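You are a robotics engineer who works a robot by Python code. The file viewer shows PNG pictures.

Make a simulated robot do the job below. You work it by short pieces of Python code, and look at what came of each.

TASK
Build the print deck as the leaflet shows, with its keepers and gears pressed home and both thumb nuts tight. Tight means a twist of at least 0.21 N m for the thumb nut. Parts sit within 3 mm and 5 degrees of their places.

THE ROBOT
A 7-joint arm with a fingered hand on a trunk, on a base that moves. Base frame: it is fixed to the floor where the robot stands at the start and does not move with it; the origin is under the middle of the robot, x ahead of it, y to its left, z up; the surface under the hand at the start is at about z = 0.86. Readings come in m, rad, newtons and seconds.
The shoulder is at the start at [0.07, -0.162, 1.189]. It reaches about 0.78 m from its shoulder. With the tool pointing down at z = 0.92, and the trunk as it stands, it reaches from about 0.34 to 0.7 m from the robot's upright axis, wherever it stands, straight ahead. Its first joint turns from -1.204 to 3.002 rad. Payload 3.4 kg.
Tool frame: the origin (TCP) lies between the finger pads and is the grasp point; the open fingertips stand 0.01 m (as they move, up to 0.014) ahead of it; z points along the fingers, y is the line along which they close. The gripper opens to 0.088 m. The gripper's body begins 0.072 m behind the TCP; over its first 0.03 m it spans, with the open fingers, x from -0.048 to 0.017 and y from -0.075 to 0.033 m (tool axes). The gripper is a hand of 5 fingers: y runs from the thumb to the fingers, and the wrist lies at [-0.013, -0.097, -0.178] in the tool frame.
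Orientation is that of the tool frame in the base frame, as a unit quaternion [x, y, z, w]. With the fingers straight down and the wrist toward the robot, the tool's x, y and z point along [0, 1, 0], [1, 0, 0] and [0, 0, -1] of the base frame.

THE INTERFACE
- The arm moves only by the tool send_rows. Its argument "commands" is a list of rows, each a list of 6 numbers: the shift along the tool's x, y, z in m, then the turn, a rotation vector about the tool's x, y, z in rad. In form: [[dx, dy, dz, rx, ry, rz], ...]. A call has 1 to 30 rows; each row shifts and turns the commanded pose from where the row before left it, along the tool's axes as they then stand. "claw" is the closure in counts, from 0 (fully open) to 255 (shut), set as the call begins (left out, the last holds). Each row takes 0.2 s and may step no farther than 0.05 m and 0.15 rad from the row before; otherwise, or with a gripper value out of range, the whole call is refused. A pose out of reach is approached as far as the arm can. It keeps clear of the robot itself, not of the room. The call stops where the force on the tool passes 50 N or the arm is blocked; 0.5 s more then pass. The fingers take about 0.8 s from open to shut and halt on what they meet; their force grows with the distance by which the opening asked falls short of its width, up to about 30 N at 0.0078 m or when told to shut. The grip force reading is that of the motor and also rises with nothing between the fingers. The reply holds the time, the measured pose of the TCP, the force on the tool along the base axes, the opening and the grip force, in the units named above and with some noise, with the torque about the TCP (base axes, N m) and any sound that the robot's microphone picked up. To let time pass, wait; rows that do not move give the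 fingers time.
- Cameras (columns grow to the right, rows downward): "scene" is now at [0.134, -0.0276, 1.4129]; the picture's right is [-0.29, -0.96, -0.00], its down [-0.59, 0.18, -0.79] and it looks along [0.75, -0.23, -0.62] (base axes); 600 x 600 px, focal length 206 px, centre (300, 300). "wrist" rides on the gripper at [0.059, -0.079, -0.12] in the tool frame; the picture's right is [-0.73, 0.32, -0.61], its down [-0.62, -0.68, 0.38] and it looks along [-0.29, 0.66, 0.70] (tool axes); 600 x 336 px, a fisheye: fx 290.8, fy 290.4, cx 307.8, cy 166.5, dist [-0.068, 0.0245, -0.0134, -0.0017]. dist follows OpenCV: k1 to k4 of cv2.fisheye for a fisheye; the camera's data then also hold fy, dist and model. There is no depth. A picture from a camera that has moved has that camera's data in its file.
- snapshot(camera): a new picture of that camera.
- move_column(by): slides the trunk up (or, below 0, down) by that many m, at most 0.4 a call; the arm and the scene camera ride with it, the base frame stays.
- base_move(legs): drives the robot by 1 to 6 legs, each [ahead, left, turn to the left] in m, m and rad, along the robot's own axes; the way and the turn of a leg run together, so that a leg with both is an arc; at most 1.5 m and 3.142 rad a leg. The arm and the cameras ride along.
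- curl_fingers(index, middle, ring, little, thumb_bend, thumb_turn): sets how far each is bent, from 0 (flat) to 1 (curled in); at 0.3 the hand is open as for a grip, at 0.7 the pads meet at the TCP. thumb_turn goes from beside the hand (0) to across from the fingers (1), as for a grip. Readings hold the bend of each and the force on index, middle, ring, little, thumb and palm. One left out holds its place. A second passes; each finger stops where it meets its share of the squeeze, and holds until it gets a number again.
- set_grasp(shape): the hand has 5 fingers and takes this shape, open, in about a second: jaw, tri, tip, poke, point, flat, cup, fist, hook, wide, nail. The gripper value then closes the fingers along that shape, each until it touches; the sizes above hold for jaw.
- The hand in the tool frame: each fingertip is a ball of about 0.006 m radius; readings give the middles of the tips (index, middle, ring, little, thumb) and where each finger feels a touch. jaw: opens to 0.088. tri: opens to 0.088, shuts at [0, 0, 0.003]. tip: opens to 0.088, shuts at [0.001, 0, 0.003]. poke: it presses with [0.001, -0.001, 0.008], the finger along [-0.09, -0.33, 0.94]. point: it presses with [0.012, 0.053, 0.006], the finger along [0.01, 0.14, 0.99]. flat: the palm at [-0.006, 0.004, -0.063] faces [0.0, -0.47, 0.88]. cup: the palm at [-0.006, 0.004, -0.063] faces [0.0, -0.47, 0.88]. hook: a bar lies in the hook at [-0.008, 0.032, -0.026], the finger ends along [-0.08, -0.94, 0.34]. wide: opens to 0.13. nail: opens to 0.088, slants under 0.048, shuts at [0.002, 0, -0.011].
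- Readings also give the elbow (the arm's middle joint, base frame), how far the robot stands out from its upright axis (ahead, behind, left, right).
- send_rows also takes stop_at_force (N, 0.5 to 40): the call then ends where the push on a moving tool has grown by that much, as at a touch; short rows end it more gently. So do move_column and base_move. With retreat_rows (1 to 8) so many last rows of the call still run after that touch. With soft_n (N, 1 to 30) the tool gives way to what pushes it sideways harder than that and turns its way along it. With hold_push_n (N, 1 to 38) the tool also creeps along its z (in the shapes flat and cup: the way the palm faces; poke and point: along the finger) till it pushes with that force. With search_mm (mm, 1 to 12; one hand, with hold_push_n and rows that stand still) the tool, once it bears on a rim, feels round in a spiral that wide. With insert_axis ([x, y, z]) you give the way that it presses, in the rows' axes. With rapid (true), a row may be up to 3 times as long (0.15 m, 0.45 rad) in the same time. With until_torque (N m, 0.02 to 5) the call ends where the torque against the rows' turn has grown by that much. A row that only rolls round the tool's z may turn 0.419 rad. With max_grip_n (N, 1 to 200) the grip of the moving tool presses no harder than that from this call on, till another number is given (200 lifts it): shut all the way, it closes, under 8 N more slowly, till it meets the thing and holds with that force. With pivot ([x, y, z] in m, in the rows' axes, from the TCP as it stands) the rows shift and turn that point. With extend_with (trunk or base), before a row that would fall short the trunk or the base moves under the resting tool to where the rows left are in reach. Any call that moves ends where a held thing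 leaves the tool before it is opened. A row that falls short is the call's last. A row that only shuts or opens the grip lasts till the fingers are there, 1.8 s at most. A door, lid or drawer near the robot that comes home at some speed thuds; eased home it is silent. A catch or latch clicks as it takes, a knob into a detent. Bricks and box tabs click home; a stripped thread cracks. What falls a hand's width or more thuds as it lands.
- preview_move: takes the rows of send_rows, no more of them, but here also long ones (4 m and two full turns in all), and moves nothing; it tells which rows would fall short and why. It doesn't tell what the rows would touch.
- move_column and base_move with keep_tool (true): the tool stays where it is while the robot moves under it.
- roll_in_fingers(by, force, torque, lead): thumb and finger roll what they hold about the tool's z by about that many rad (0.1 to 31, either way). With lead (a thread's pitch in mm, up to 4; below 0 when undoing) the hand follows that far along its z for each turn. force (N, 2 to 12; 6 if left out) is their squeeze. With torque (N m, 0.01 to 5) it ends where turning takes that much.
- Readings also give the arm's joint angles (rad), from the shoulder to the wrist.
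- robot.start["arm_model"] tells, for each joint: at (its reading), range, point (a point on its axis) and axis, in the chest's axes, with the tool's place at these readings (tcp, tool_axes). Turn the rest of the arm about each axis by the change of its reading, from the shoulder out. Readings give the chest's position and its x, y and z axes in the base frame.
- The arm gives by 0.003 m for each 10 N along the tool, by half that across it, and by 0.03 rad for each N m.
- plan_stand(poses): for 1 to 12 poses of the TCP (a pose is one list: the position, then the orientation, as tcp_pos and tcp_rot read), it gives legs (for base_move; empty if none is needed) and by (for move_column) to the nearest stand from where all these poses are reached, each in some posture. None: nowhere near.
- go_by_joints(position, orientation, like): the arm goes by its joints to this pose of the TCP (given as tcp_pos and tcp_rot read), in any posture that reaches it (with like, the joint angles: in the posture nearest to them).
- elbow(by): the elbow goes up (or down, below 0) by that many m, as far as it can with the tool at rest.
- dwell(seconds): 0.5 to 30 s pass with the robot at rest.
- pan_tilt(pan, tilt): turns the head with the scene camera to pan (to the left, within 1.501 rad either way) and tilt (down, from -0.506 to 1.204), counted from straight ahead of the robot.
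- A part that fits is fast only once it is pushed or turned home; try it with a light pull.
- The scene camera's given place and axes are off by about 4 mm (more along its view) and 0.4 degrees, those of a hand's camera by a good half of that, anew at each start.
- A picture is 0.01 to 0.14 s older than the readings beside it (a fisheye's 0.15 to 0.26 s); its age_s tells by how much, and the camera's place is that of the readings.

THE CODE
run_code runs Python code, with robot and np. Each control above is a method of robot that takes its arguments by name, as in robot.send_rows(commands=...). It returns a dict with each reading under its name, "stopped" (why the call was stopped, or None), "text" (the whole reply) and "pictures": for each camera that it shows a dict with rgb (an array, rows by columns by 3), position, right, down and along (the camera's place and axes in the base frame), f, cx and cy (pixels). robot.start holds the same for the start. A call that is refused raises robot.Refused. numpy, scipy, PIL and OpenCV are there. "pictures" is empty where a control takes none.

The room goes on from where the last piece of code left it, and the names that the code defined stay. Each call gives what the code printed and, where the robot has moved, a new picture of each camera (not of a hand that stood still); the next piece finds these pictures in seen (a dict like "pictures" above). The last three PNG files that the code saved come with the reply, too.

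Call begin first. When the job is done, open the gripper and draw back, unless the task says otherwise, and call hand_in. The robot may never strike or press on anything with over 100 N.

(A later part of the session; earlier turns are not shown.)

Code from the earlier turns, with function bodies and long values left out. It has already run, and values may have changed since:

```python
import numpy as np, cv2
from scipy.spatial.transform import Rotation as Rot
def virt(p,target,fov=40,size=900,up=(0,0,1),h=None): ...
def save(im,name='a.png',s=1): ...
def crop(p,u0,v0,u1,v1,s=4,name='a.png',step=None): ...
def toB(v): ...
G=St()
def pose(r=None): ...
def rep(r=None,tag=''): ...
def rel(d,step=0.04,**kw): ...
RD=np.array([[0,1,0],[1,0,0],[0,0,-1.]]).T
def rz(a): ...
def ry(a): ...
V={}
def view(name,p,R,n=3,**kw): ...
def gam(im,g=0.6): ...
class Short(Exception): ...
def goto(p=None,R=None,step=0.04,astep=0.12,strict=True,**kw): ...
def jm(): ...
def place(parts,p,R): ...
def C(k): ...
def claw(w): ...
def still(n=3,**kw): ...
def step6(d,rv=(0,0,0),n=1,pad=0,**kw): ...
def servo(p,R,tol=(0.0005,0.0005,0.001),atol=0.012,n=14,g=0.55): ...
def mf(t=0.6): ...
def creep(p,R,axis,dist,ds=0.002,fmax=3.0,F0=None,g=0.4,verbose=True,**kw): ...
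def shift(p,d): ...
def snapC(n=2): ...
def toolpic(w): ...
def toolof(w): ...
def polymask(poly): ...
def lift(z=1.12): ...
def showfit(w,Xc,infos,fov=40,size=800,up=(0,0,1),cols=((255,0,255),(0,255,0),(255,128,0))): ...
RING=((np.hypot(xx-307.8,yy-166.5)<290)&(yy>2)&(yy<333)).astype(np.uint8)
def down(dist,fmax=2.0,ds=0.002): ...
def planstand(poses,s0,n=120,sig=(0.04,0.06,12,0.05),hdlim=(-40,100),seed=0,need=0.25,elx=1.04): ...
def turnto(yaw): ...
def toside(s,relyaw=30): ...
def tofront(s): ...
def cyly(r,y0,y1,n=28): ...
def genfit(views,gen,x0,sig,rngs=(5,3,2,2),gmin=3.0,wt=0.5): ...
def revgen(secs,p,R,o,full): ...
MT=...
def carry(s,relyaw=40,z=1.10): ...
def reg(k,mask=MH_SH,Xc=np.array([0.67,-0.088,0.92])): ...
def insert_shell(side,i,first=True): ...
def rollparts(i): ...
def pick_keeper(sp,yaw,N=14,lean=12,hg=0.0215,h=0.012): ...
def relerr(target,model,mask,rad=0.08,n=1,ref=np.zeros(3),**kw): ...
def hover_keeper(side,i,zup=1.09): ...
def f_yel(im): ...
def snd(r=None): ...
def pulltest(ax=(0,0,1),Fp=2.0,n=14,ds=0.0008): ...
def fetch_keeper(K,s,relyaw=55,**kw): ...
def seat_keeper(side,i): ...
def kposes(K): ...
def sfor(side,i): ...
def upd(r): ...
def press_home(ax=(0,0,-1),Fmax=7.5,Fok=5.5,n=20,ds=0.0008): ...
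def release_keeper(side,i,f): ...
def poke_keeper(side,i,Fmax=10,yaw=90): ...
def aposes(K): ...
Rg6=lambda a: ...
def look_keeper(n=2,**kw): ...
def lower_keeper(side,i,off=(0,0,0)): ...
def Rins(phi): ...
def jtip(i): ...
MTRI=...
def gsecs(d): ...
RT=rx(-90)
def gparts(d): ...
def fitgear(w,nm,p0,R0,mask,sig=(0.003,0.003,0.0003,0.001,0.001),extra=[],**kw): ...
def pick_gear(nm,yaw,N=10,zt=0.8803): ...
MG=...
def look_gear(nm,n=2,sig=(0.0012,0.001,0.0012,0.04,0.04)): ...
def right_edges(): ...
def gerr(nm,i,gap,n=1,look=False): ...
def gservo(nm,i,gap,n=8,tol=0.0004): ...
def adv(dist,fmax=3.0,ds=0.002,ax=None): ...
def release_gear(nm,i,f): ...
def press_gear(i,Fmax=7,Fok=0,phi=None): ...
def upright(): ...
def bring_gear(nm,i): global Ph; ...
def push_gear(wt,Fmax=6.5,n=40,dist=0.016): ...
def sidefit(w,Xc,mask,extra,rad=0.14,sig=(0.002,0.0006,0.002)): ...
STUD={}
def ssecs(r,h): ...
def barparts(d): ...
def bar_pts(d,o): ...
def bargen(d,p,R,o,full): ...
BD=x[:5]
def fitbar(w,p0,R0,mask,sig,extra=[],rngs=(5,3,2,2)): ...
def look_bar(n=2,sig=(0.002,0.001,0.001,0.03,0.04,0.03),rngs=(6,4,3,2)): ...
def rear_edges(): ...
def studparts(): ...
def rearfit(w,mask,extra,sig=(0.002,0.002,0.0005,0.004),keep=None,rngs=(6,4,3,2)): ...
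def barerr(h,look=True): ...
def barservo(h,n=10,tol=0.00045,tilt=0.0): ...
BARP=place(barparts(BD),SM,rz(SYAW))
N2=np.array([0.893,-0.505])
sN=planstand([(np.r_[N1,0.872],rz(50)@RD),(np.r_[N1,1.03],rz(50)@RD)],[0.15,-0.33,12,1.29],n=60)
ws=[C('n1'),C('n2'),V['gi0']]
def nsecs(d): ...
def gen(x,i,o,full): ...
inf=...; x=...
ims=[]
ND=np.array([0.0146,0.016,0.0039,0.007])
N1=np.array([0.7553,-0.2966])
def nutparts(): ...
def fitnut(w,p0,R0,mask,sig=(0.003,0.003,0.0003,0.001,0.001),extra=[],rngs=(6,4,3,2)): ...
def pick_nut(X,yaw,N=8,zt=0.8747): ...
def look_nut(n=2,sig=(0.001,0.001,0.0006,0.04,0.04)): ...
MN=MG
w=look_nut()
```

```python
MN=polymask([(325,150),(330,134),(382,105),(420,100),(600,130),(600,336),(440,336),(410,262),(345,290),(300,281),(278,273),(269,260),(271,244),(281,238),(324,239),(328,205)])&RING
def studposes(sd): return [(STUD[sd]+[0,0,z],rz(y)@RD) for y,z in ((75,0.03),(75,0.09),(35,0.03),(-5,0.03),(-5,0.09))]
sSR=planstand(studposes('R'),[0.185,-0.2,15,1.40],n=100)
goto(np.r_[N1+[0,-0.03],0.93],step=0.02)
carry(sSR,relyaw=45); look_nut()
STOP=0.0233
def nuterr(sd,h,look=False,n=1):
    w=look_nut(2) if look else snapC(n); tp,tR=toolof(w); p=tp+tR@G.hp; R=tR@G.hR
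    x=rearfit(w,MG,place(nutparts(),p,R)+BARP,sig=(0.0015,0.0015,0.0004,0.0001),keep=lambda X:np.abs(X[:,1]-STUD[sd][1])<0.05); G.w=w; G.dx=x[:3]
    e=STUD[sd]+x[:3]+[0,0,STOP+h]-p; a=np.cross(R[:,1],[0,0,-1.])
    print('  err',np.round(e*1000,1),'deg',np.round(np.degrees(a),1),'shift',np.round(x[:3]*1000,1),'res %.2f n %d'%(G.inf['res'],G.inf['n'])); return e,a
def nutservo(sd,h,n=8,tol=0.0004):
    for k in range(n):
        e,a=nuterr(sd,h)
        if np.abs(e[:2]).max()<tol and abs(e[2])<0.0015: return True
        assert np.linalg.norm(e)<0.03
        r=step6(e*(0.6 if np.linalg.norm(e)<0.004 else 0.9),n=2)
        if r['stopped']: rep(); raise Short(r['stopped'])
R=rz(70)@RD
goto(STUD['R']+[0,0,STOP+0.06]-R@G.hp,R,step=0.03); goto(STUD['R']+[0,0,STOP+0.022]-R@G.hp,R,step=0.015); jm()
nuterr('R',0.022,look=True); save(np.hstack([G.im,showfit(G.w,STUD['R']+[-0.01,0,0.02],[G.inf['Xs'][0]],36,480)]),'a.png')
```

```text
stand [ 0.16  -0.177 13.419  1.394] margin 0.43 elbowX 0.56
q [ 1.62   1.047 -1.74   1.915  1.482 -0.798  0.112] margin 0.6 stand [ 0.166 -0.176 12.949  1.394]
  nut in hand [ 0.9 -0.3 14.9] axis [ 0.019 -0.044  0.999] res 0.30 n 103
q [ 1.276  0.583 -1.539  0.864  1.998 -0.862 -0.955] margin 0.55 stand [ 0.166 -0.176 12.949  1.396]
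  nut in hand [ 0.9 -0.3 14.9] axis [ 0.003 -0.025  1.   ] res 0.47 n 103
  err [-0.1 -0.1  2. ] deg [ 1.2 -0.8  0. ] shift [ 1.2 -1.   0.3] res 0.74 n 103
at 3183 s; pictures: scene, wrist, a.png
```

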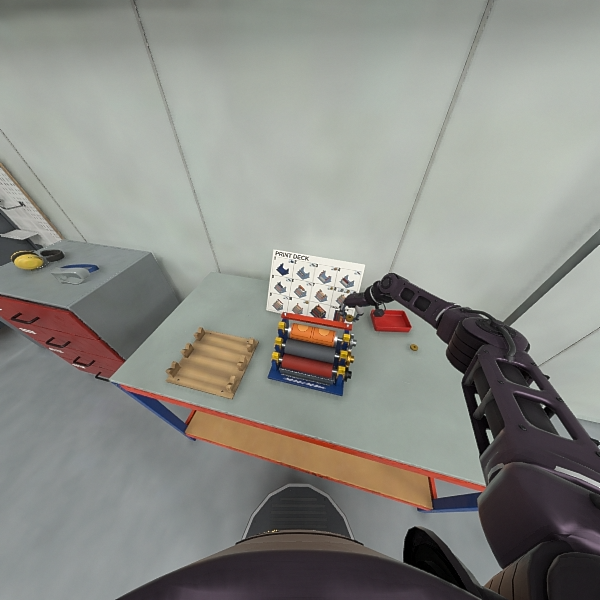

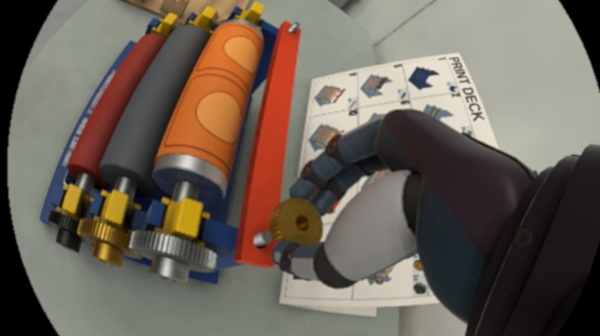

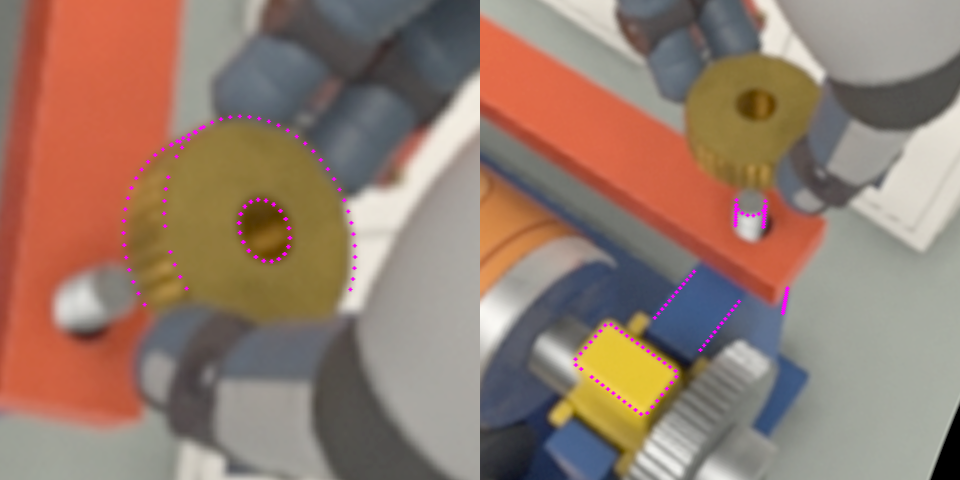

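```python
nutservo('R',0.020,n=4); im0=showfit(G.w,STUD['R']+[-0.01,0,0.02],[G.inf['Xs'][0]],36,480)
step6([0,0,-0.016],n=3); nutservo('R',0.004,n=5)
d,F,st=down(0.012,fmax=3)
nuterr('R',0.0,look=True); rep(); save(np.hstack([im0,G.im,showfit(G.w,STUD['R']+[-0.01,0,0.02],[G.inf['Xs'][0]],36,480)]),'a.png')
```

```text
err [-0.7 -0.3  1.5] deg [ 1.3 -0.8  0. ] shift [1.1 0.1 0.2] res 0.64 n 99
  err [ 0.4  0.3 -0.4] deg [ 1.1 -0.8  0. ] shift [-0.4  1.   0.3] res 0.71 n 97
  err [ 0.5 -0.5 -0.8] deg [ 1.2 -0.9  0. ] shift [ 1.2 -0.9  0.3] res 0.60 n 78
  err [ 0.1 -0.5  0.6] deg [ 1.2 -0.9  0. ] shift [0.5 0.1 0.3] res 0.70 n 75
  err [ 0.7  0.2 -0.4] deg [ 1.3 -0.8  0. ] shift [-0.5 -0.9  0.3] res 0.51 n 80
  err [ 0.2  0.4 -0.3] deg [ 1.3 -0.8  0. ] shift [-0.4 -0.8  0.3] res 0.63 n 82
  down 10.4 of 12.0 mm F [-2.9 -0.4  0.6] T [0.01 0.   0.  ] [3.7, 2.9, 0.1, 0.2, 6.9, 0.1] stopped in row 6: the force on the tool  []
  nut in hand [ 1.6 -0.5 15.1] axis [-0.012 -0.034  0.999] res 0.42 n 105
  err [1.5 0.9 6. ] deg [ 2.1 -0.3  0. ] shift [0.5 0.2 0.3] res 0.67 n 77
 t=3193 p [ 0.8128 -0.209   1.0433] F [-2.8  0.2  1. ] T [-0.03 -0.01 -0.01] w 0.0246 ff [3.6, 2.7, 0.1, 0.0, 6.9, 0.0] stop: None
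at 3193 s; pictures: scene, wrist, a.png
```

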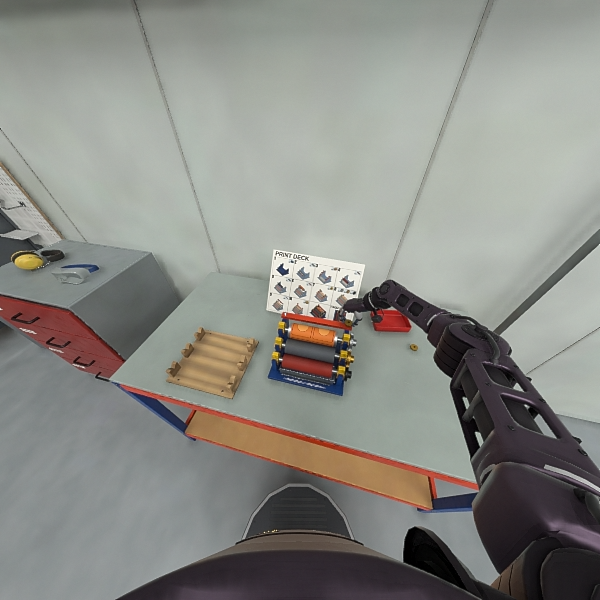

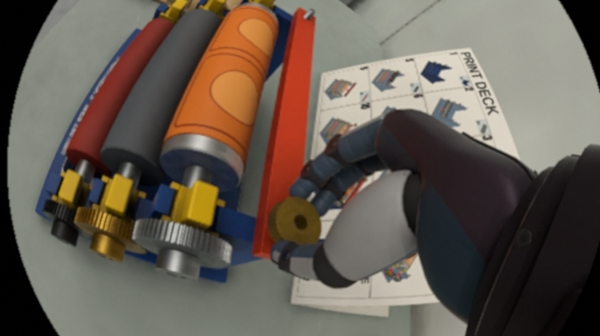

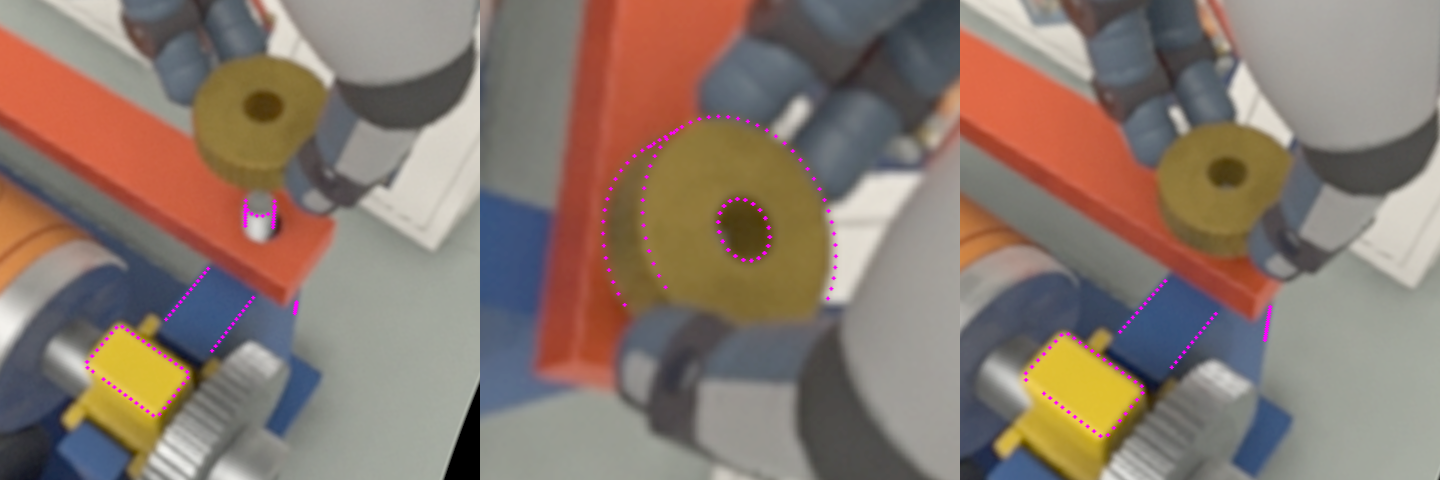

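```python
def mT(n=4):
    Ts=[]
    for k in range(n):
        r=upd(robot.dwell(seconds=0.5)); Ts.append(toB(r['torque']))
    return np.mean(Ts,0)
def comply(Fz=2.0,n=6,tol=0.7):
    for k in range(n):
        F=mf(0.5); d=np.r_[F[:2]*0.00035,(F[2]-Fz)*0.0003]
        if np.abs(F[:2]).max()<tol and abs(F[2]-Fz)<0.9: break
        step6(np.clip(d,-0.001,0.001))
    return F
def twist(deg,stepdeg=8,Fz=2.0,Tmax=0.12,lead=0.00125,verbose=True):
    """clockwise seen from above, about the nut's axis, yielding to side forces"""
    F=mf(0.5); log=[]
    for k in range(int(round(abs(deg)/stepdeg))):
        a=np.array([0,0,-np.radians(stepdeg)*np.sign(deg)]); R=pose()[1]; arm=R@np.r_[G.hp[:2],0]
        d=np.clip(np.r_[np.where(np.abs(F[:2])>0.5,F[:2]*0.0003,0),(F[2]-Fz)*0.0002-lead*stepdeg/360*np.sign(deg)],-0.0008,0.0008)-np.cross(a,arm)
        r=step6(d,a,n=1,pad=3); F=toB(r.get('mean force',r['contact_force'])); T=toB(r['torque'])
        log.append('%.0f: z%.1f F(%.1f %.1f %.1f) T%.2f'%(np.degrees(np.arctan2(pose()[1][1,1],pose()[1][0,1])),pose()[0][2]*1000-1000,*F,T[2]))
        if r['stopped'] or abs(T[2])>Tmax or 'out of reach' in r['text']: break
    if verbose: print('\n'.join(log))
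print(comply()); rep()
twist(72); jm(); w=look_nut(); save(G.im,'a.png')
```

```text
[0.7352 0.4404 2.42  ]
 t=3198 p [ 0.8108 -0.2089  1.0425] F [-0.4  1.2  0.6] T [0.03 0.   0.02] w 0.0248 ff [3.7, 3.7, 0.0, 0.0, 6.2, 0.0] stop: None 
62: z41.6 F(0.1 0.7 1.7) T0.00
54: z41.4 F(-0.7 0.2 1.8) T0.02
46: z42.4 F(0.6 0.4 2.0) T0.03
38: z42.3 F(0.2 0.7 2.4) T0.03
30: z42.4 F(-0.5 1.3 1.7) T0.03
22: z41.4 F(-0.1 0.8 2.3) T0.00
14: z41.4 F(0.1 1.3 2.2) T0.07
6: z41.6 F(0.2 0.5 0.5) T-0.02
-2: z41.4 F(0.9 0.5 2.4) T0.04
q [ 1.342  0.59  -1.815  1.318  0.764 -0.927  1.401] margin 0.49 stand [ 0.166 -0.176 12.949  1.394]
  nut in hand [ 1.6  0.1 14.9] axis [ 0.04  -0.042  0.998] res 0.37 n 106
at 3208 s; pictures: scene, wrist, a.png
```

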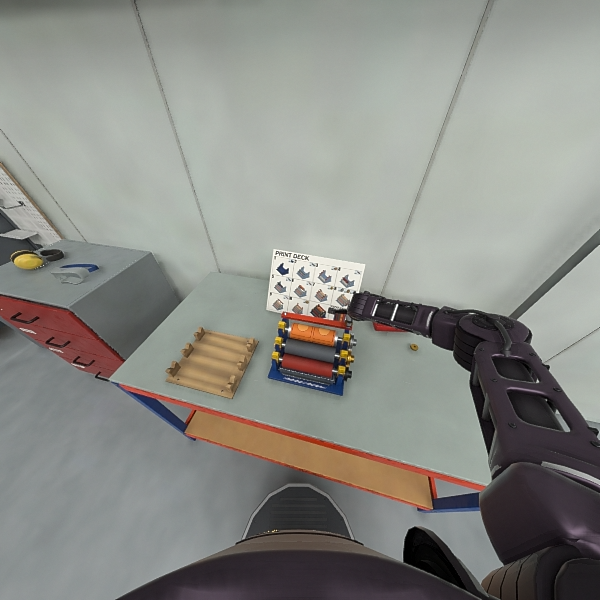

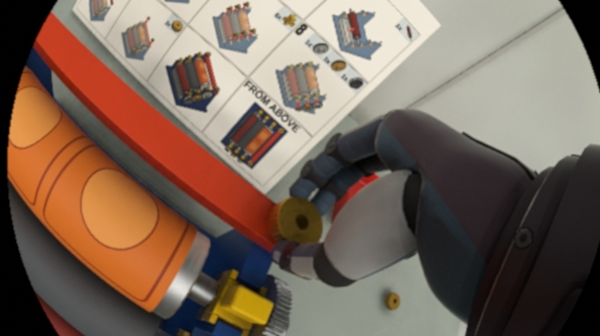

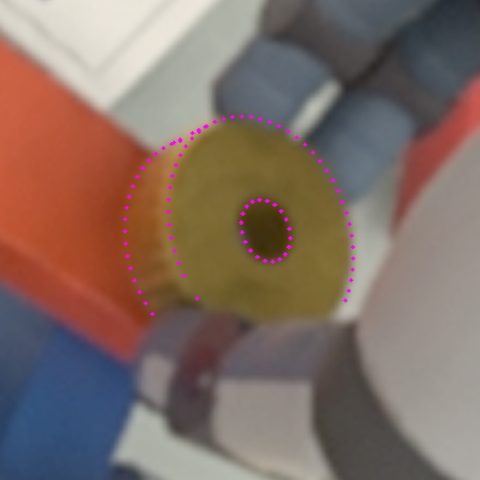

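```python
NC={'R':pose()[0]+pose()[1]@np.r_[G.hp[:2],0]}; print(NC,STUD['R'])
still(4,claw=claw(0.034)); rep(); rel([0,0,0.025],step=0.008)
upd(robot.set_grasp(shape='tip')); still(3,claw=claw(0.036))
def nutz(sd,z0,yaw=35):
    R=rz(yaw)@RD; goto(STUD[sd]+[0,0,0.062]-R@[0.012,0,0],R,step=0.015)
    w=snapC(3); NP=place(nutparts(),np.r_[STUD[sd][:2],z0],RT)
    x=rearfit(w,MT,NP+BARP,sig=(0.0015,0.0015,0.0004,0.0001),keep=lambda X:np.abs(X[:,1]-STUD[sd][1])<0.05); w=shift(w,-x[:3])
    p,Rn=fitnut(w,np.r_[STUD[sd][:2],z0],RT,MT,sig=(0.0002,0.0002,0.003,0.03,0.03),rngs=(7,5,3,2)); G.w=w
    print('nut bottom over bar %.1f mm'%((p[2]-STUD[sd][2]-BD[2])*1000),np.round((p-STUD[sd])[:2]*1000,1),'axis',np.round(Rn[:,1],3),'res %.2f'%G.res); return p[2]
def grip_pose(sd,zb,yaw=35,off=(0.0003,-0.0008,0)):
    R=rz(yaw)@RD; return np.r_[STUD[sd][:2],zb+0.0115+0.003]-R@np.array(off),R
zb=nutz('R',1.0268); im0=G.im
P,R=grip_pose('R',zb); goto(P+[0,0,0.015],R,step=0.012); servo(P+[0,0,0.012],R,tol=(.001,.001,.002),n=3); adv(-0.010,ax=(0,0,1)); servo(P,R,tol=(.0008,.0008,.0008),n=5); rep()
r=upd(robot.roll_in_fingers(by=12.57,lead=1.25,torque=0.08,force=6)); print(r['text'][:1500]); rep()
```

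```text
{'R': array([ 0.8123, -0.2067,  1.0415])} [ 0.8118 -0.2073  1.0102]
 t=3210 p [ 0.8122 -0.2084  1.0409] F [ 0.2 -0.   0. ] T [-0.02 -0.02 -0.03] w 0.033 ff [0.0, 0.1, 0.0, 0.0, 0.0, 0.0] stop: None 
nut bottom over bar 4.9 mm [0.1 0. ] axis [-0.02 -0.01 -1.  ] res 0.32
  adv -8.7 of -10.0 mm F [-0.2  0.1  0.1] T [-0.   -0.02 -0.01] [0.0, 0.1, 0.1, 0.0, 0.1, 0.0] 
 t=3223 p [ 0.8131 -0.2076  1.0404] F [-0.2 -0.3  0.2] T [ 0.02  0.02 -0.01] w 0.0368 ff [0.0, 0.1, 0.0, 0.0, 0.0, 0.1] stop: None 
clock: 3265.1
tcp_pos: [0.6979, -0.4662, 1.0386]
tcp_rot: [0.604, 0.797, 0.0, 0.001]
contact_force: [0.1, -0.7, 0.4]
mean force: [-0.05, 0.1, 0.12]
torque: [0.01, 0.01, -0.02]
gripper_width: 0.0302
finger_force: 0.0
shape: tip
bend: [0.56, 0.96, 0.97, 0.98, 0.58, 1.0]
finger forces: [0.0, 0.0, 0.1, 0.0, 0.2, 0.0]
fingertips: [[0.0072, 0.0217, 0.0024], [-0.0069, -0.0026, -0.0429], [-0.0201, -0.0044, -0.0496], [-0.0297, -0.0063, -0.055], [-0.0071, -0.0236, 0.0031]]
joint angles: [1.349, 0.639, -1.866, 1.173, 1.328, -0.48, 0.351]
elbow: [0.3805, -0.5799, 1.3339]
trunk travel left (down, up): [-0.886, 0.054]
robot x, y, heading: [0.0974, -0.2211, -0.114]
stands out: [0.667, 0.261, 0.261, 0.397]
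chest position: [0.0973, -0.2244, 1.3996]
chest axes: [[0.994, -0.1097, -0.0011], [0.1097, 0.994, 0.0017], [0.0009, -0.0018, 1.0]]
head pan, tilt: [0.0, 0.75]
stops so far: 1
fingers rolled: 12.531
strokes: 20
 t=3265 p [ 0.8134 -0.2068  1.0386] F [ 0.3 -0.6  0.4] T [ 0.01  0.01 -0.02] w 0.0302 ff [0.0, 0.0, 0.1, 0.0, 0.2, 0.0] stop: None
at 3265 s; pictures: scene, wrist
```

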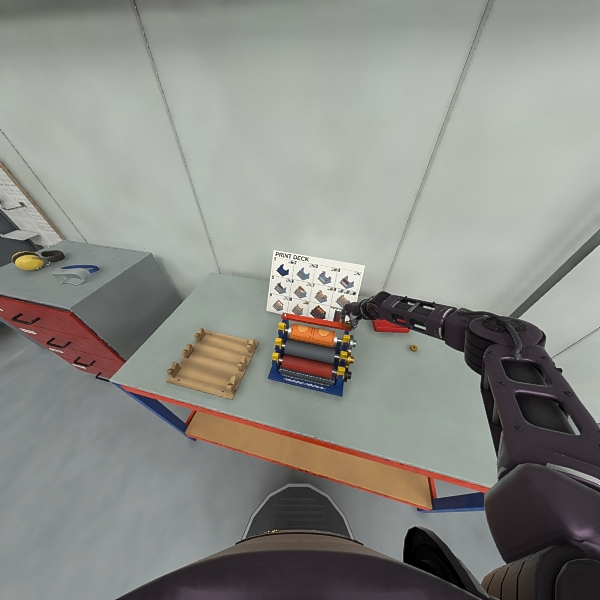

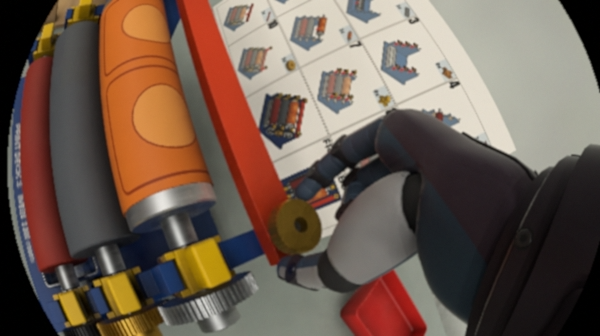

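```python
still(3,claw=claw(0.036)); print(G.last['fingertips']); rel([0,0,0.02],step=0.008)
zb1=nutz('R',zb-0.002); print((zb-zb1)*1000); save(np.hstack([im0,G.im]),'a.png')
```

```text
[[0.0003, 0.0239, 0.0038], [-0.0071, -0.0037, -0.0399], [-0.0211, -0.0055, -0.0465], [-0.031, -0.007, -0.0521], [0.0, -0.025, 0.0034]]
nut bottom over bar 1.5 mm [ 0. -0.] axis [-0.018  0.001 -1.   ] res 0.31
3.4142874861238237
at 3268 s; pictures: scene, wrist, a.png
```

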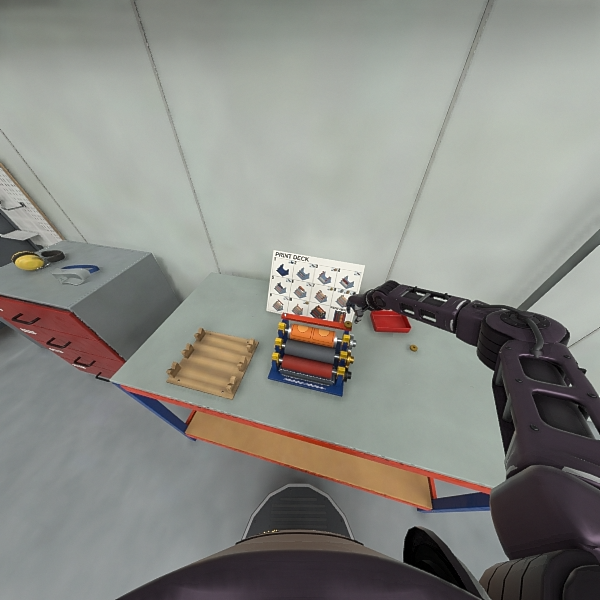

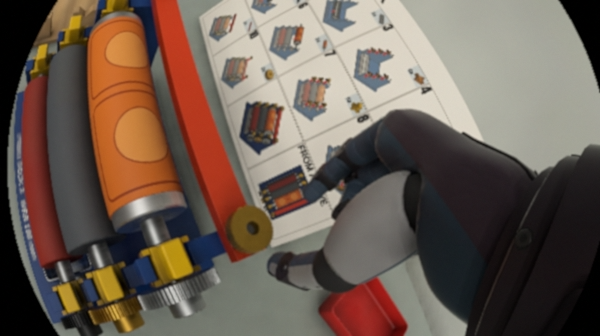

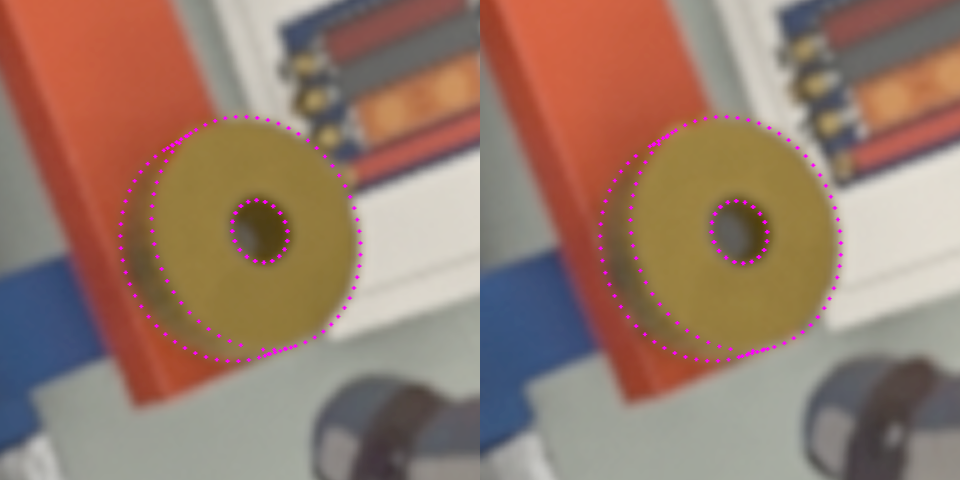

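```python
def tail(r): return [l for l in r['text'].split('\n') if not any(l.startswith(k) for k in ('clock','tcp_','contact','gripper_w','finger_f','shape','bend','finger forces','fingertips','joint','elbow','trunk','robot x','stands','chest','head','touch'))]
def to_nut(sd,zb,yaw=35):
    P,R=grip_pose(sd,zb,yaw); goto(P+[0,0,0.015],R,step=0.012); servo(P+[0,0,0.012],R,tol=(.001,.001,.002),n=3); adv(-0.010,ax=(0,0,1)); servo(P,R,tol=(.0008,.0008,.0008),n=5); rep()
to_nut('R',zb1)
r=upd(robot.roll_in_fingers(by=14,lead=1.5,torque=0.08,force=6)); print(tail(r)); rep()
still(3,claw=claw(0.036)); rel([0,0,0.02],step=0.008)
zb2=nutz('R',zb1-0.001); save(G.im,'a.png')
```

```text
servo left [ 0.4734 -0.0518 -0.0067]
  adv -8.6 of -10.0 mm F [-0.2  0.  -0.3] T [0.02 0.01 0.02] [0.0, 0.0, 0.0, 0.0, 0.0, 0.1] 
servo left [-0.9568 -1.4063  0.6933]
 t=3277 p [ 0.8136 -0.2057  1.0366] F [-0.1 -0.4  0.5] T [ 0.01  0.   -0.01] w 0.035 ff [0.0, 0.1, 0.0, 0.0, 0.0, 0.0] stop: None 
['mean force: [-1.34, 0.15, 0.02]', 'torque: [-0.01, 0.03, 0.0]', 'stops so far: 1', 'fingers rolled: 6.318', 'strokes: 10', 'stopped: the twist at the wrist rose to the torque asked for']
 t=3299 p [ 0.8127 -0.2064  1.0366] F [0.5 0.4 0.4] T [-0.02  0.02  0.  ] w 0.033 ff [0.0, 0.0, 0.1, 0.1, 0.0, 0.0] stop: the twist at the wrist rose to the torque asked for 
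nut bottom over bar -0.8 mm [ 0.1 -0. ] axis [-0.018  0.    -1.   ] res 0.33
at 3302 s; pictures: scene, wrist, a.png
```

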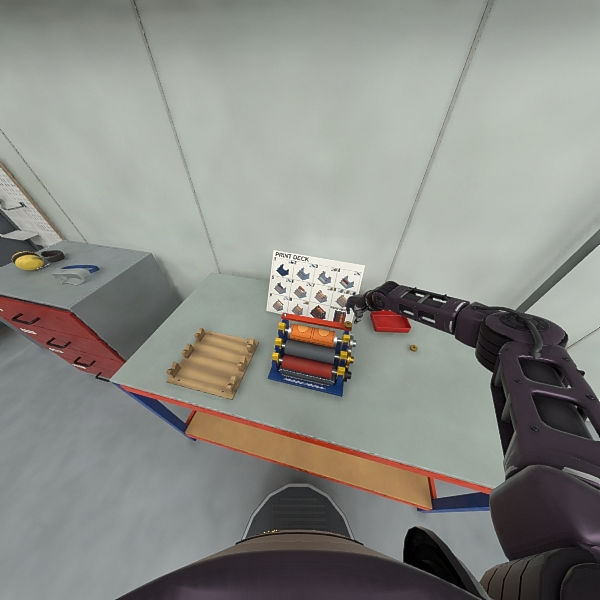

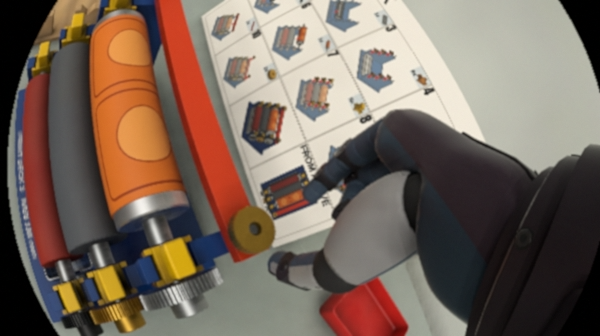

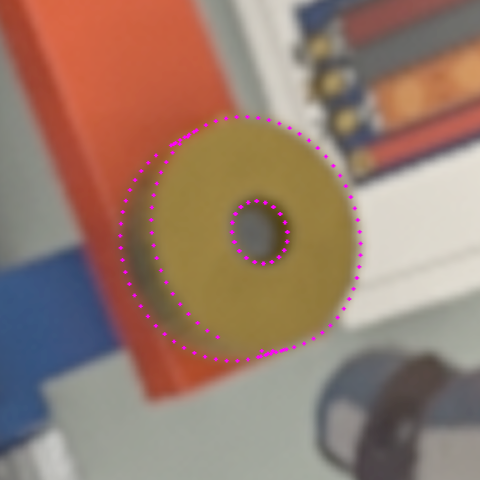

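```python
N2=np.array([0.890,-0.504]); NZ={'R':zb2}
lift(1.11)
sN2=planstand([(np.r_[N2,0.874],rz(95)@RD),(np.r_[N2,1.02],rz(95)@RD)],[0.55,-1.10,72,1.28],n=70,hdlim=(55,90),elx=0.96)
toside(sN2,relyaw=30); print('elbow',toB(G.last['elbow']))
goto(np.r_[N2,1.02],rz(95)@RD); jm()
pick_nut(N2,95); w=look_nut(); save(np.hstack([G.imloc,G.im]),'a.png')
```

```text
stand [ 0.556 -1.106 79.543  1.267] margin 0.61 elbowX 0.95
q [ 1.693  1.044 -1.66   1.988  1.335 -0.984  0.511] margin 0.43 stand [ 0.157 -1.105 49.733  1.27 ]
q [ 1.693  1.044 -1.66   1.988  1.333 -0.983  0.511] margin 0.43 stand [ 0.553 -1.102 79.355  1.27 ]
elbow [ 1.0057 -0.9336  1.2901]
q [ 1.489  0.724 -1.682  1.19   1.41  -0.761  0.272] margin 0.65 stand [ 0.553 -1.102 79.24   1.266]
[ 0.8925 -0.5034  0.86  ] 0.26054513210232055
   d [ -1.5  -0.1 -14.6] F [-0.1 -0.6 -0.6]
servo left [-0.6057  0.0299 -0.    ]
 t=3337 p [ 0.8934 -0.5024  0.8747] F [-0.2  0.  -1.1] T [0.03 0.01 0.01] w 0.0357 ff [0.1, 0.1, 0.1, 0.0, 0.1, 0.0] stop: None 
 t=3340 p [ 0.8934 -0.5023  0.8747] F [ 0.2 -0.8 -0.5] T [-0.01  0.03  0.02] w 0.025 ff [2.8, 2.0, 0.1, 0.0, 4.9, 0.0] stop: None 
[[0.0081, 0.0191, 0.0037], [-0.0071, 0.0183, 0.0024], [-0.0206, -0.005, -0.0541], [-0.0309, -0.0059, -0.0579], [0.0004, -0.0193, 0.0011]] [[0.0071, 0.0146, 0.0025], [-0.0048, 0.0136, 0.0026], None, None, [0.0013, -0.0143, 0.0014]]
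weight [-0.2719  0.169  -0.39  ]
 t=3342 p [ 0.8931 -0.5041  0.8896] F [ 0.3  0.4 -0.4] T [0.03 0.02 0.  ] w 0.0262 ff [2.6, 1.8, 0.1, 0.1, 4.5, 0.1] stop: None 
  nut in hand [ 3.   0.3 15.1] axis [ 0.016 -0.051  0.999] res 0.26 n 108
at 3343 s; pictures: scene, wrist, a.png
```

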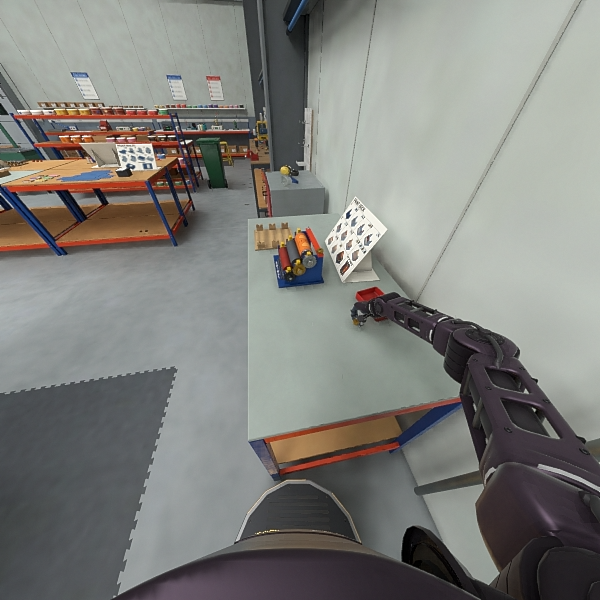

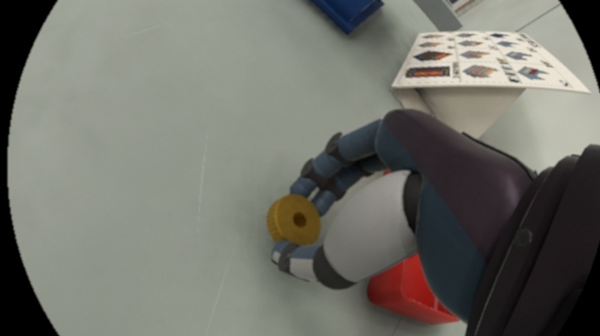

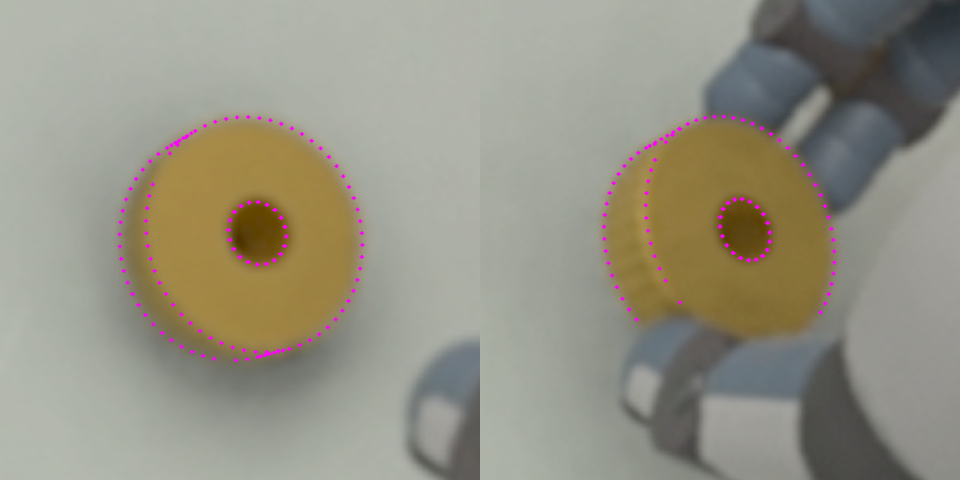

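```python
still(3,claw=255,max_grip_n=9); rep()
for k in range(3):
    upd(robot.dwell(seconds=3)); look_nut(); 
rep(); print(G.last['fingertips'],G.last['touch'])
```

```text
t=3343 p [ 0.893  -0.5041  0.8897] F [-0.6  0.2 -0.4] T [ 0.02  0.01 -0.01] w 0.0253 ff [2.9, 1.9, 0.1, 0.1, 5.0, 0.1] stop: None 
  nut in hand [ 1.9  0.2 14.9] axis [-0.009 -0.034  0.999] res 0.27 n 107
  nut in hand [ 2.8  0.1 15.2] axis [-0.013 -0.023  1.   ] res 0.28 n 107
  nut in hand [ 2.2  0.3 15. ] axis [-0.002 -0.041  0.999] res 0.36 n 108
 t=3354 p [ 0.8931 -0.5041  0.8897] F [ 0.  -0.4 -1.4] T [ 0.02 -0.02  0.  ] w 0.0246 ff [3.5, 2.2, 0.0, 0.0, 5.9, 0.0] stop: None 
[[0.0072, 0.0187, 0.0035], [-0.0081, 0.0167, 0.0028], [-0.0219, -0.0035, -0.055], [-0.0314, -0.0046, -0.0595], [0.0001, -0.0176, 0.0023]] [[0.0075, 0.0148, 0.0034], [-0.0054, 0.0138, 0.0027], None, None, [0.0005, -0.0143, 0.0019]]
at 3354 s; pictures: scene, wrist
```

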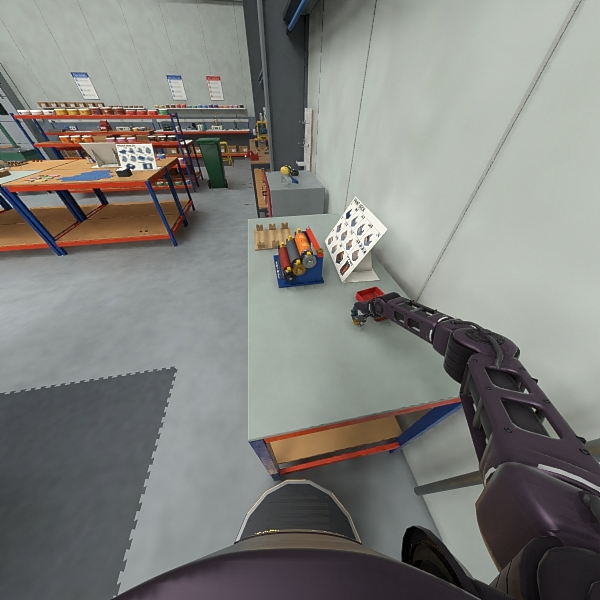

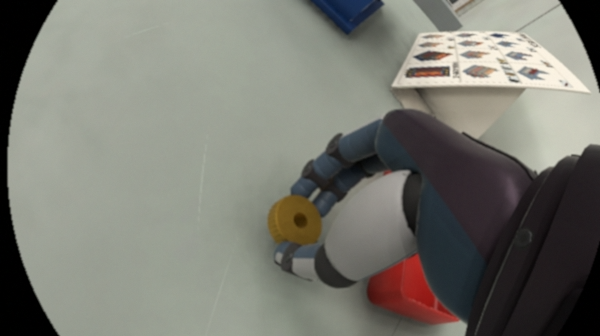

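```python
lift(1.03); goto([0.82,-0.62,1.11],turnto(120),step=0.03); look_nut(1); jm()
sSL=sSR+[0,0.239,0,0]
tofront(sSL); look_nut(1); rep()
R=rz(70)@RD
goto(np.r_[(STUD['L']-R@G.hp)[:2],1.13],R,step=0.03); goto(STUD['L']+[0,0,STOP+0.022]-R@G.hp,R,step=0.015); jm()
nuterr('L',0.020,look=True); nutservo('L',0.020,n=4); im0=showfit(G.w,STUD['L']+[-0.01,0,0.02],[G.inf['Xs'][0]],36,480)
step6([0,0,-0.016],n=3); look_nut(2); nutservo('L',0.004,n=5)
d,F,st=down(0.012,fmax=3)
nuterr('L',0.0,look=True); rep(); save(np.hstack([im0,G.im,showfit(G.w,STUD['L']+[-0.01,0,0.02],[G.inf['Xs'][0]],36,480)]),'a.png')
```

```text
nut in hand [ 2.5  0.3 15.1] axis [-0.012 -0.049  0.999] res 0.30 n 105
q [ 1.623  1.016 -1.599  1.817  1.527 -0.935  0.11 ] margin 0.48 stand [ 0.553 -1.102 79.24   1.277]
q [ 1.609  1.014 -1.585  1.815  1.52  -0.939  0.11 ] margin 0.47 stand [ 0.167  0.056 12.777  1.395]
  nut in hand [ 0.5 -1.3 14.8] axis [0.009 0.011 1.   ] res 0.54 n 61
 t=3373 p [0.7186 0.0025 1.226 ] F [ 0.4 -0.1 -0.7] T [-0.01 -0.    0.  ] w 0.0232 ff [4.7, 3.0, 0.0, 0.0, 7.5, 0.0] stop: None 
q [ 1.253  0.588 -1.475  0.925  1.904 -0.873 -0.888] margin 0.54 stand [ 0.167  0.056 12.777  1.394]
  nut in hand [ 2.8  0.1 15. ] axis [-0.03  -0.03   0.999] res 0.35 n 108
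  err [3.4 1.4 0.8] deg [2.2 1.  0. ] shift [0.3 0.9 0.1] res 0.29 n 71
  err [3.2 1.3 0.7] deg [2.2 1.  0. ] shift [0.1 0.8 0.1] res 0.33 n 75
  err [ 0.9  0.6 -2.1] deg [2.3 1.  0. ] shift [1.  1.  0.3] res 0.39 n 81
  err [-0.   0.1 -0. ] deg [2.3 1.1 0. ] shift [1.2 0.7 0.2] res 0.31 n 85
  nut in hand [ 2.1 -0.1 14.9] axis [-0.04  -0.047  0.998] res 0.26 n 69
  err [-0.6  1.1 -2.1] deg [3.3 1.2 0. ] shift [-0.5  1.3  0.2] res 0.36 n 58
  err [-0.8 -0.2  0.3] deg [3.3 1.2 0. ] shift [ 0.3 -0.1  0.1] res 0.22 n 60
  err [ 0.9 -0.4  0.4] deg [3.4 1.3 0. ] shift [0.9 0.9 0.2] res 0.25 n 56
  err [ 0.7  0.1 -0.7] deg [3.2 1.1 0. ] shift [0.4 0.8 0.2] res 0.33 n 56
  err [-0.3  0.6  0.3] deg [3.4 1.3 0. ] shift [0.9 0.7 0.2] res 0.26 n 55
  down 5.9 of 12.0 mm F [-0.1 -0.8 -0.8] T [-0.02 -0.02  0.01] [3.3, 2.4, 0.0, 0.2, 5.8, 0.0] stopped in row 5: the force on the tool  []
  nut in hand [ 2.9 -0.3 15. ] axis [-0.05  -0.03   0.998] res 0.41 n 107
  err [-0.8 -0.2  3.6] deg [2.6 2.2 0. ] shift [0.3 0.8 0.1] res 0.30 n 63
 t=3389 p [0.8146 0.0308 1.0461] F [ 0.2 -1.2 -0.2] T [ 0.01 -0.02  0.03] w 0.0241 ff [3.3, 2.5, 0.1, 0.1, 5.8, 0.0] stop: None
at 3389 s; pictures: scene, wrist, a.png
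```

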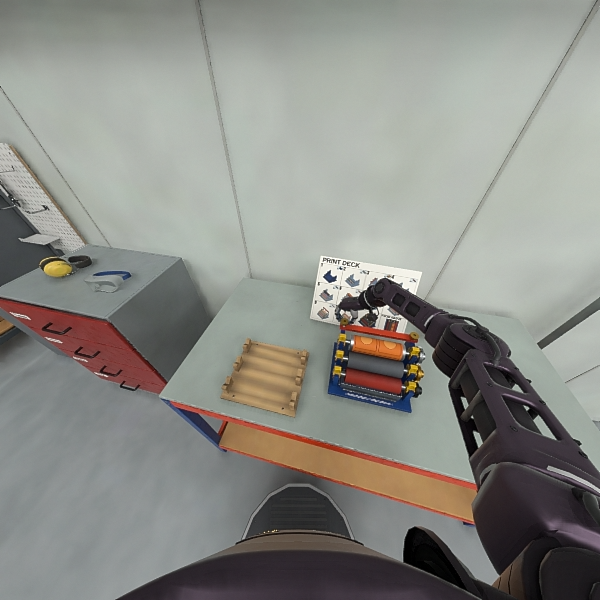

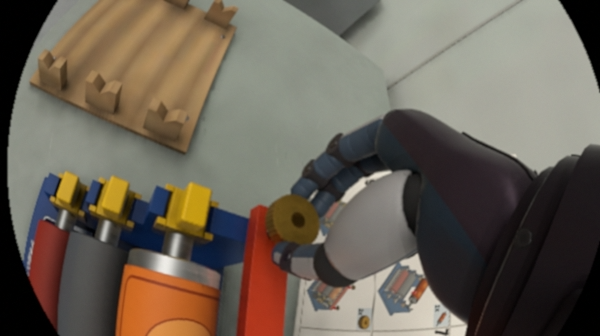

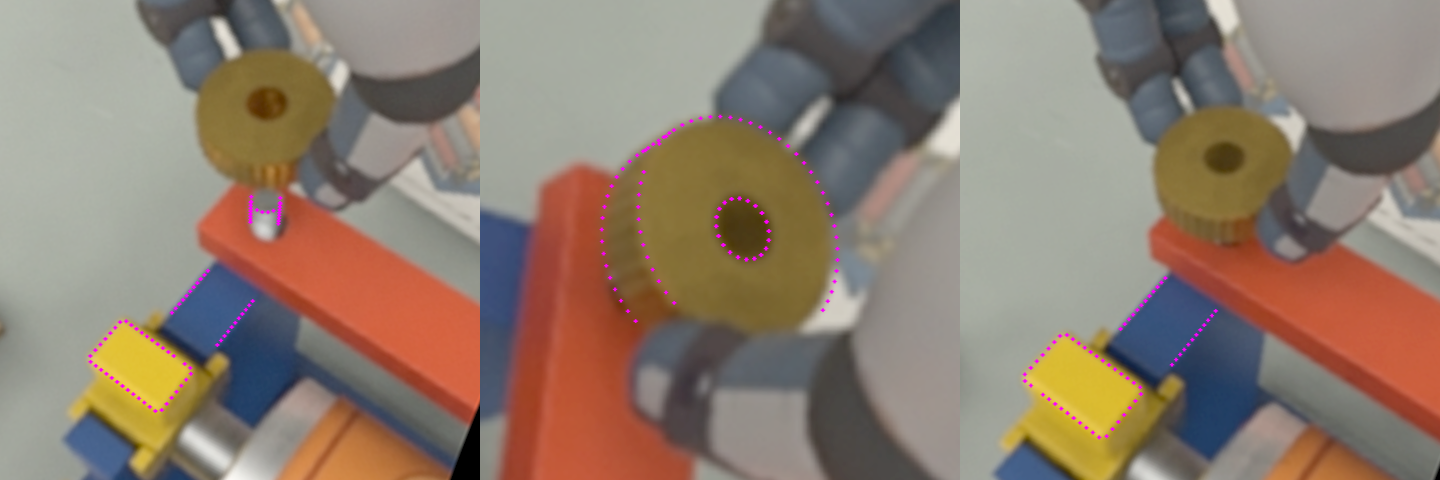

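```python
print(comply(n=12)); rep(); nuterr('L',0.0,look=True)
twist(72,lead=0.002); jm(); e,a=nuterr('L',0.0,look=True); save(G.im,'a.png'); rep()
```

```text
[0.2288 0.4628 1.23  ]
 t=3400 p [0.8142 0.0296 1.0416] F [0.4 0.6 2. ] T [0.04 0.   0.02] w 0.0246 ff [4.0, 2.8, 0.0, 0.1, 5.4, 0.1] stop: None 
  nut in hand [ 2.8  0.3 14.5] axis [-0.055 -0.019  0.998] res 0.30 n 101
  err [-0.3  1.6  5.2] deg [2.  2.7 0. ] shift [1.3 1.8 0.2] res 0.30 n 55
62: z41.3 F(-0.6 -0.1 1.7) T-0.02
54: z41.4 F(-0.6 -0.4 1.1) T0.01
46: z41.0 F(0.4 -0.5 1.4) T0.03
38: z40.5 F(-0.6 -0.4 1.9) T0.03
30: z40.5 F(-0.3 -0.1 1.6) T0.02
22: z41.9 F(-0.1 -0.5 2.1) T0.04
14: z41.6 F(-0.5 -0.1 1.6) T0.04
6: z40.3 F(-0.7 -1.7 0.4) T0.00
-2: z40.2 F(-0.8 -1.1 0.9) T0.05
q [ 1.258  0.576 -1.672  1.316  0.703 -1.     1.342] margin 0.41 stand [ 0.167  0.056 12.777  1.395]
  nut in hand [ 1.5 -1.  14.9] axis [-0.018  0.003  1.   ] res 0.83 n 53
  err [2.5 2.4 8.1] deg [1.2 0.4 0. ] shift [1.3 0.6 0.1] res 0.48 n 83
 t=3411 p [0.8119 0.0293 1.0402] F [-1.  -0.9  0.8] T [ 0.02 -0.02 -0.01] w 0.0238 ff [4.1, 1.4, 0.0, 0.0, 6.1, 0.0] stop: None
at 3411 s; pictures: scene, wrist, a.png
```

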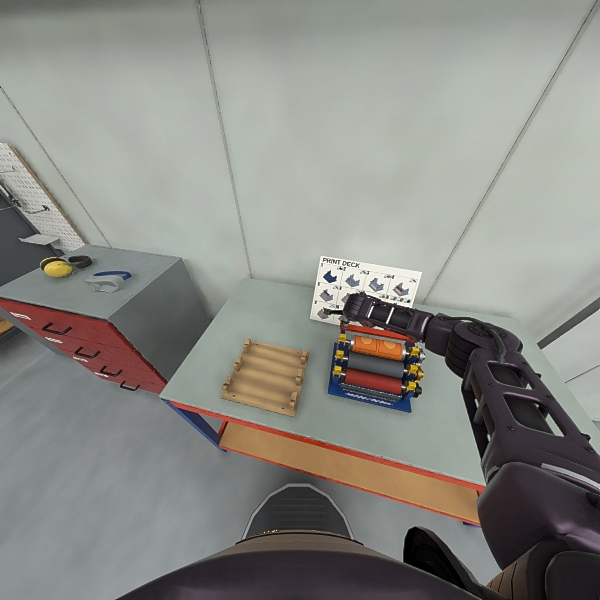

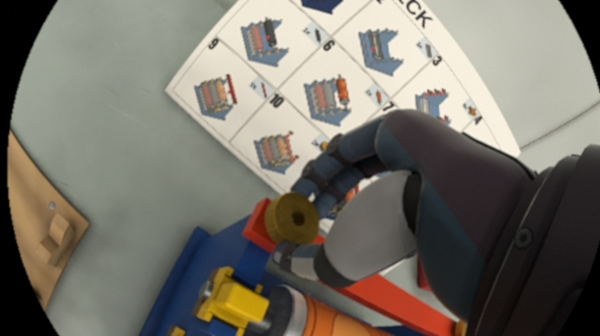

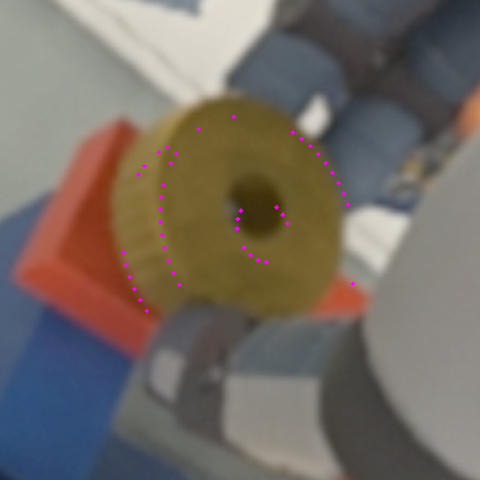

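```python
still(4,claw=claw(0.037)); rep(); rel([0,0,0.025],step=0.008)
upd(robot.set_grasp(shape='tip')); still(3,claw=claw(0.036))
zb=nutz('L',1.0262); im0=G.im
to_nut('L',zb)
r=upd(robot.roll_in_fingers(by=12.57,lead=1.8,torque=0.08,force=6)); print(tail(r)); rep()
still(3,claw=claw(0.036)); rel([0,0,0.02],step=0.008)
zb1=nutz('L',zb-0.0035); save(np.hstack([im0,G.im]),'a.png')
```

```text
t=3412 p [0.8109 0.0294 1.0406] F [ 0.5 -0.   0. ] T [-0.    0.01  0.02] w 0.0374 ff [0.0, 0.0, 0.0, 0.1, 0.1, 0.0] stop: None 
nut bottom over bar 4.8 mm [0.  0.1] axis [-0.014 -0.008 -1.   ] res 0.31
  adv -9.0 of -10.0 mm F [0.2 0.2 0.1] T [-0.01 -0.    0.01] [0.0, 0.0, 0.1, 0.1, 0.0, 0.1] 
servo left [-0.4119 -0.784   0.3649]
 t=3426 p [0.8123 0.0329 1.0402] F [-0.5 -0.7  0.5] T [ 0.02 -0.   -0.01] w 0.0361 ff [0.0, 0.0, 0.0, 0.0, 0.1, 0.1] stop: None 
['mean force: [-0.01, -0.02, 0.02]', 'torque: [0.0, -0.02, 0.0]', 'stops so far: 1', 'fingers rolled: 12.531', 'strokes: 20']
 t=3468 p [0.8116 0.0339 1.0368] F [ 0.6 -0.5  0.7] T [ 0.01 -0.02  0.  ] w 0.0326 ff [0.0, 0.0, 0.1, 0.1, 0.1, 0.1] stop: None 
nut bottom over bar 1.1 mm [0.  0.1] axis [-0.003 -0.008 -1.   ] res 0.30
at 3471 s; pictures: scene, wrist, a.png
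```

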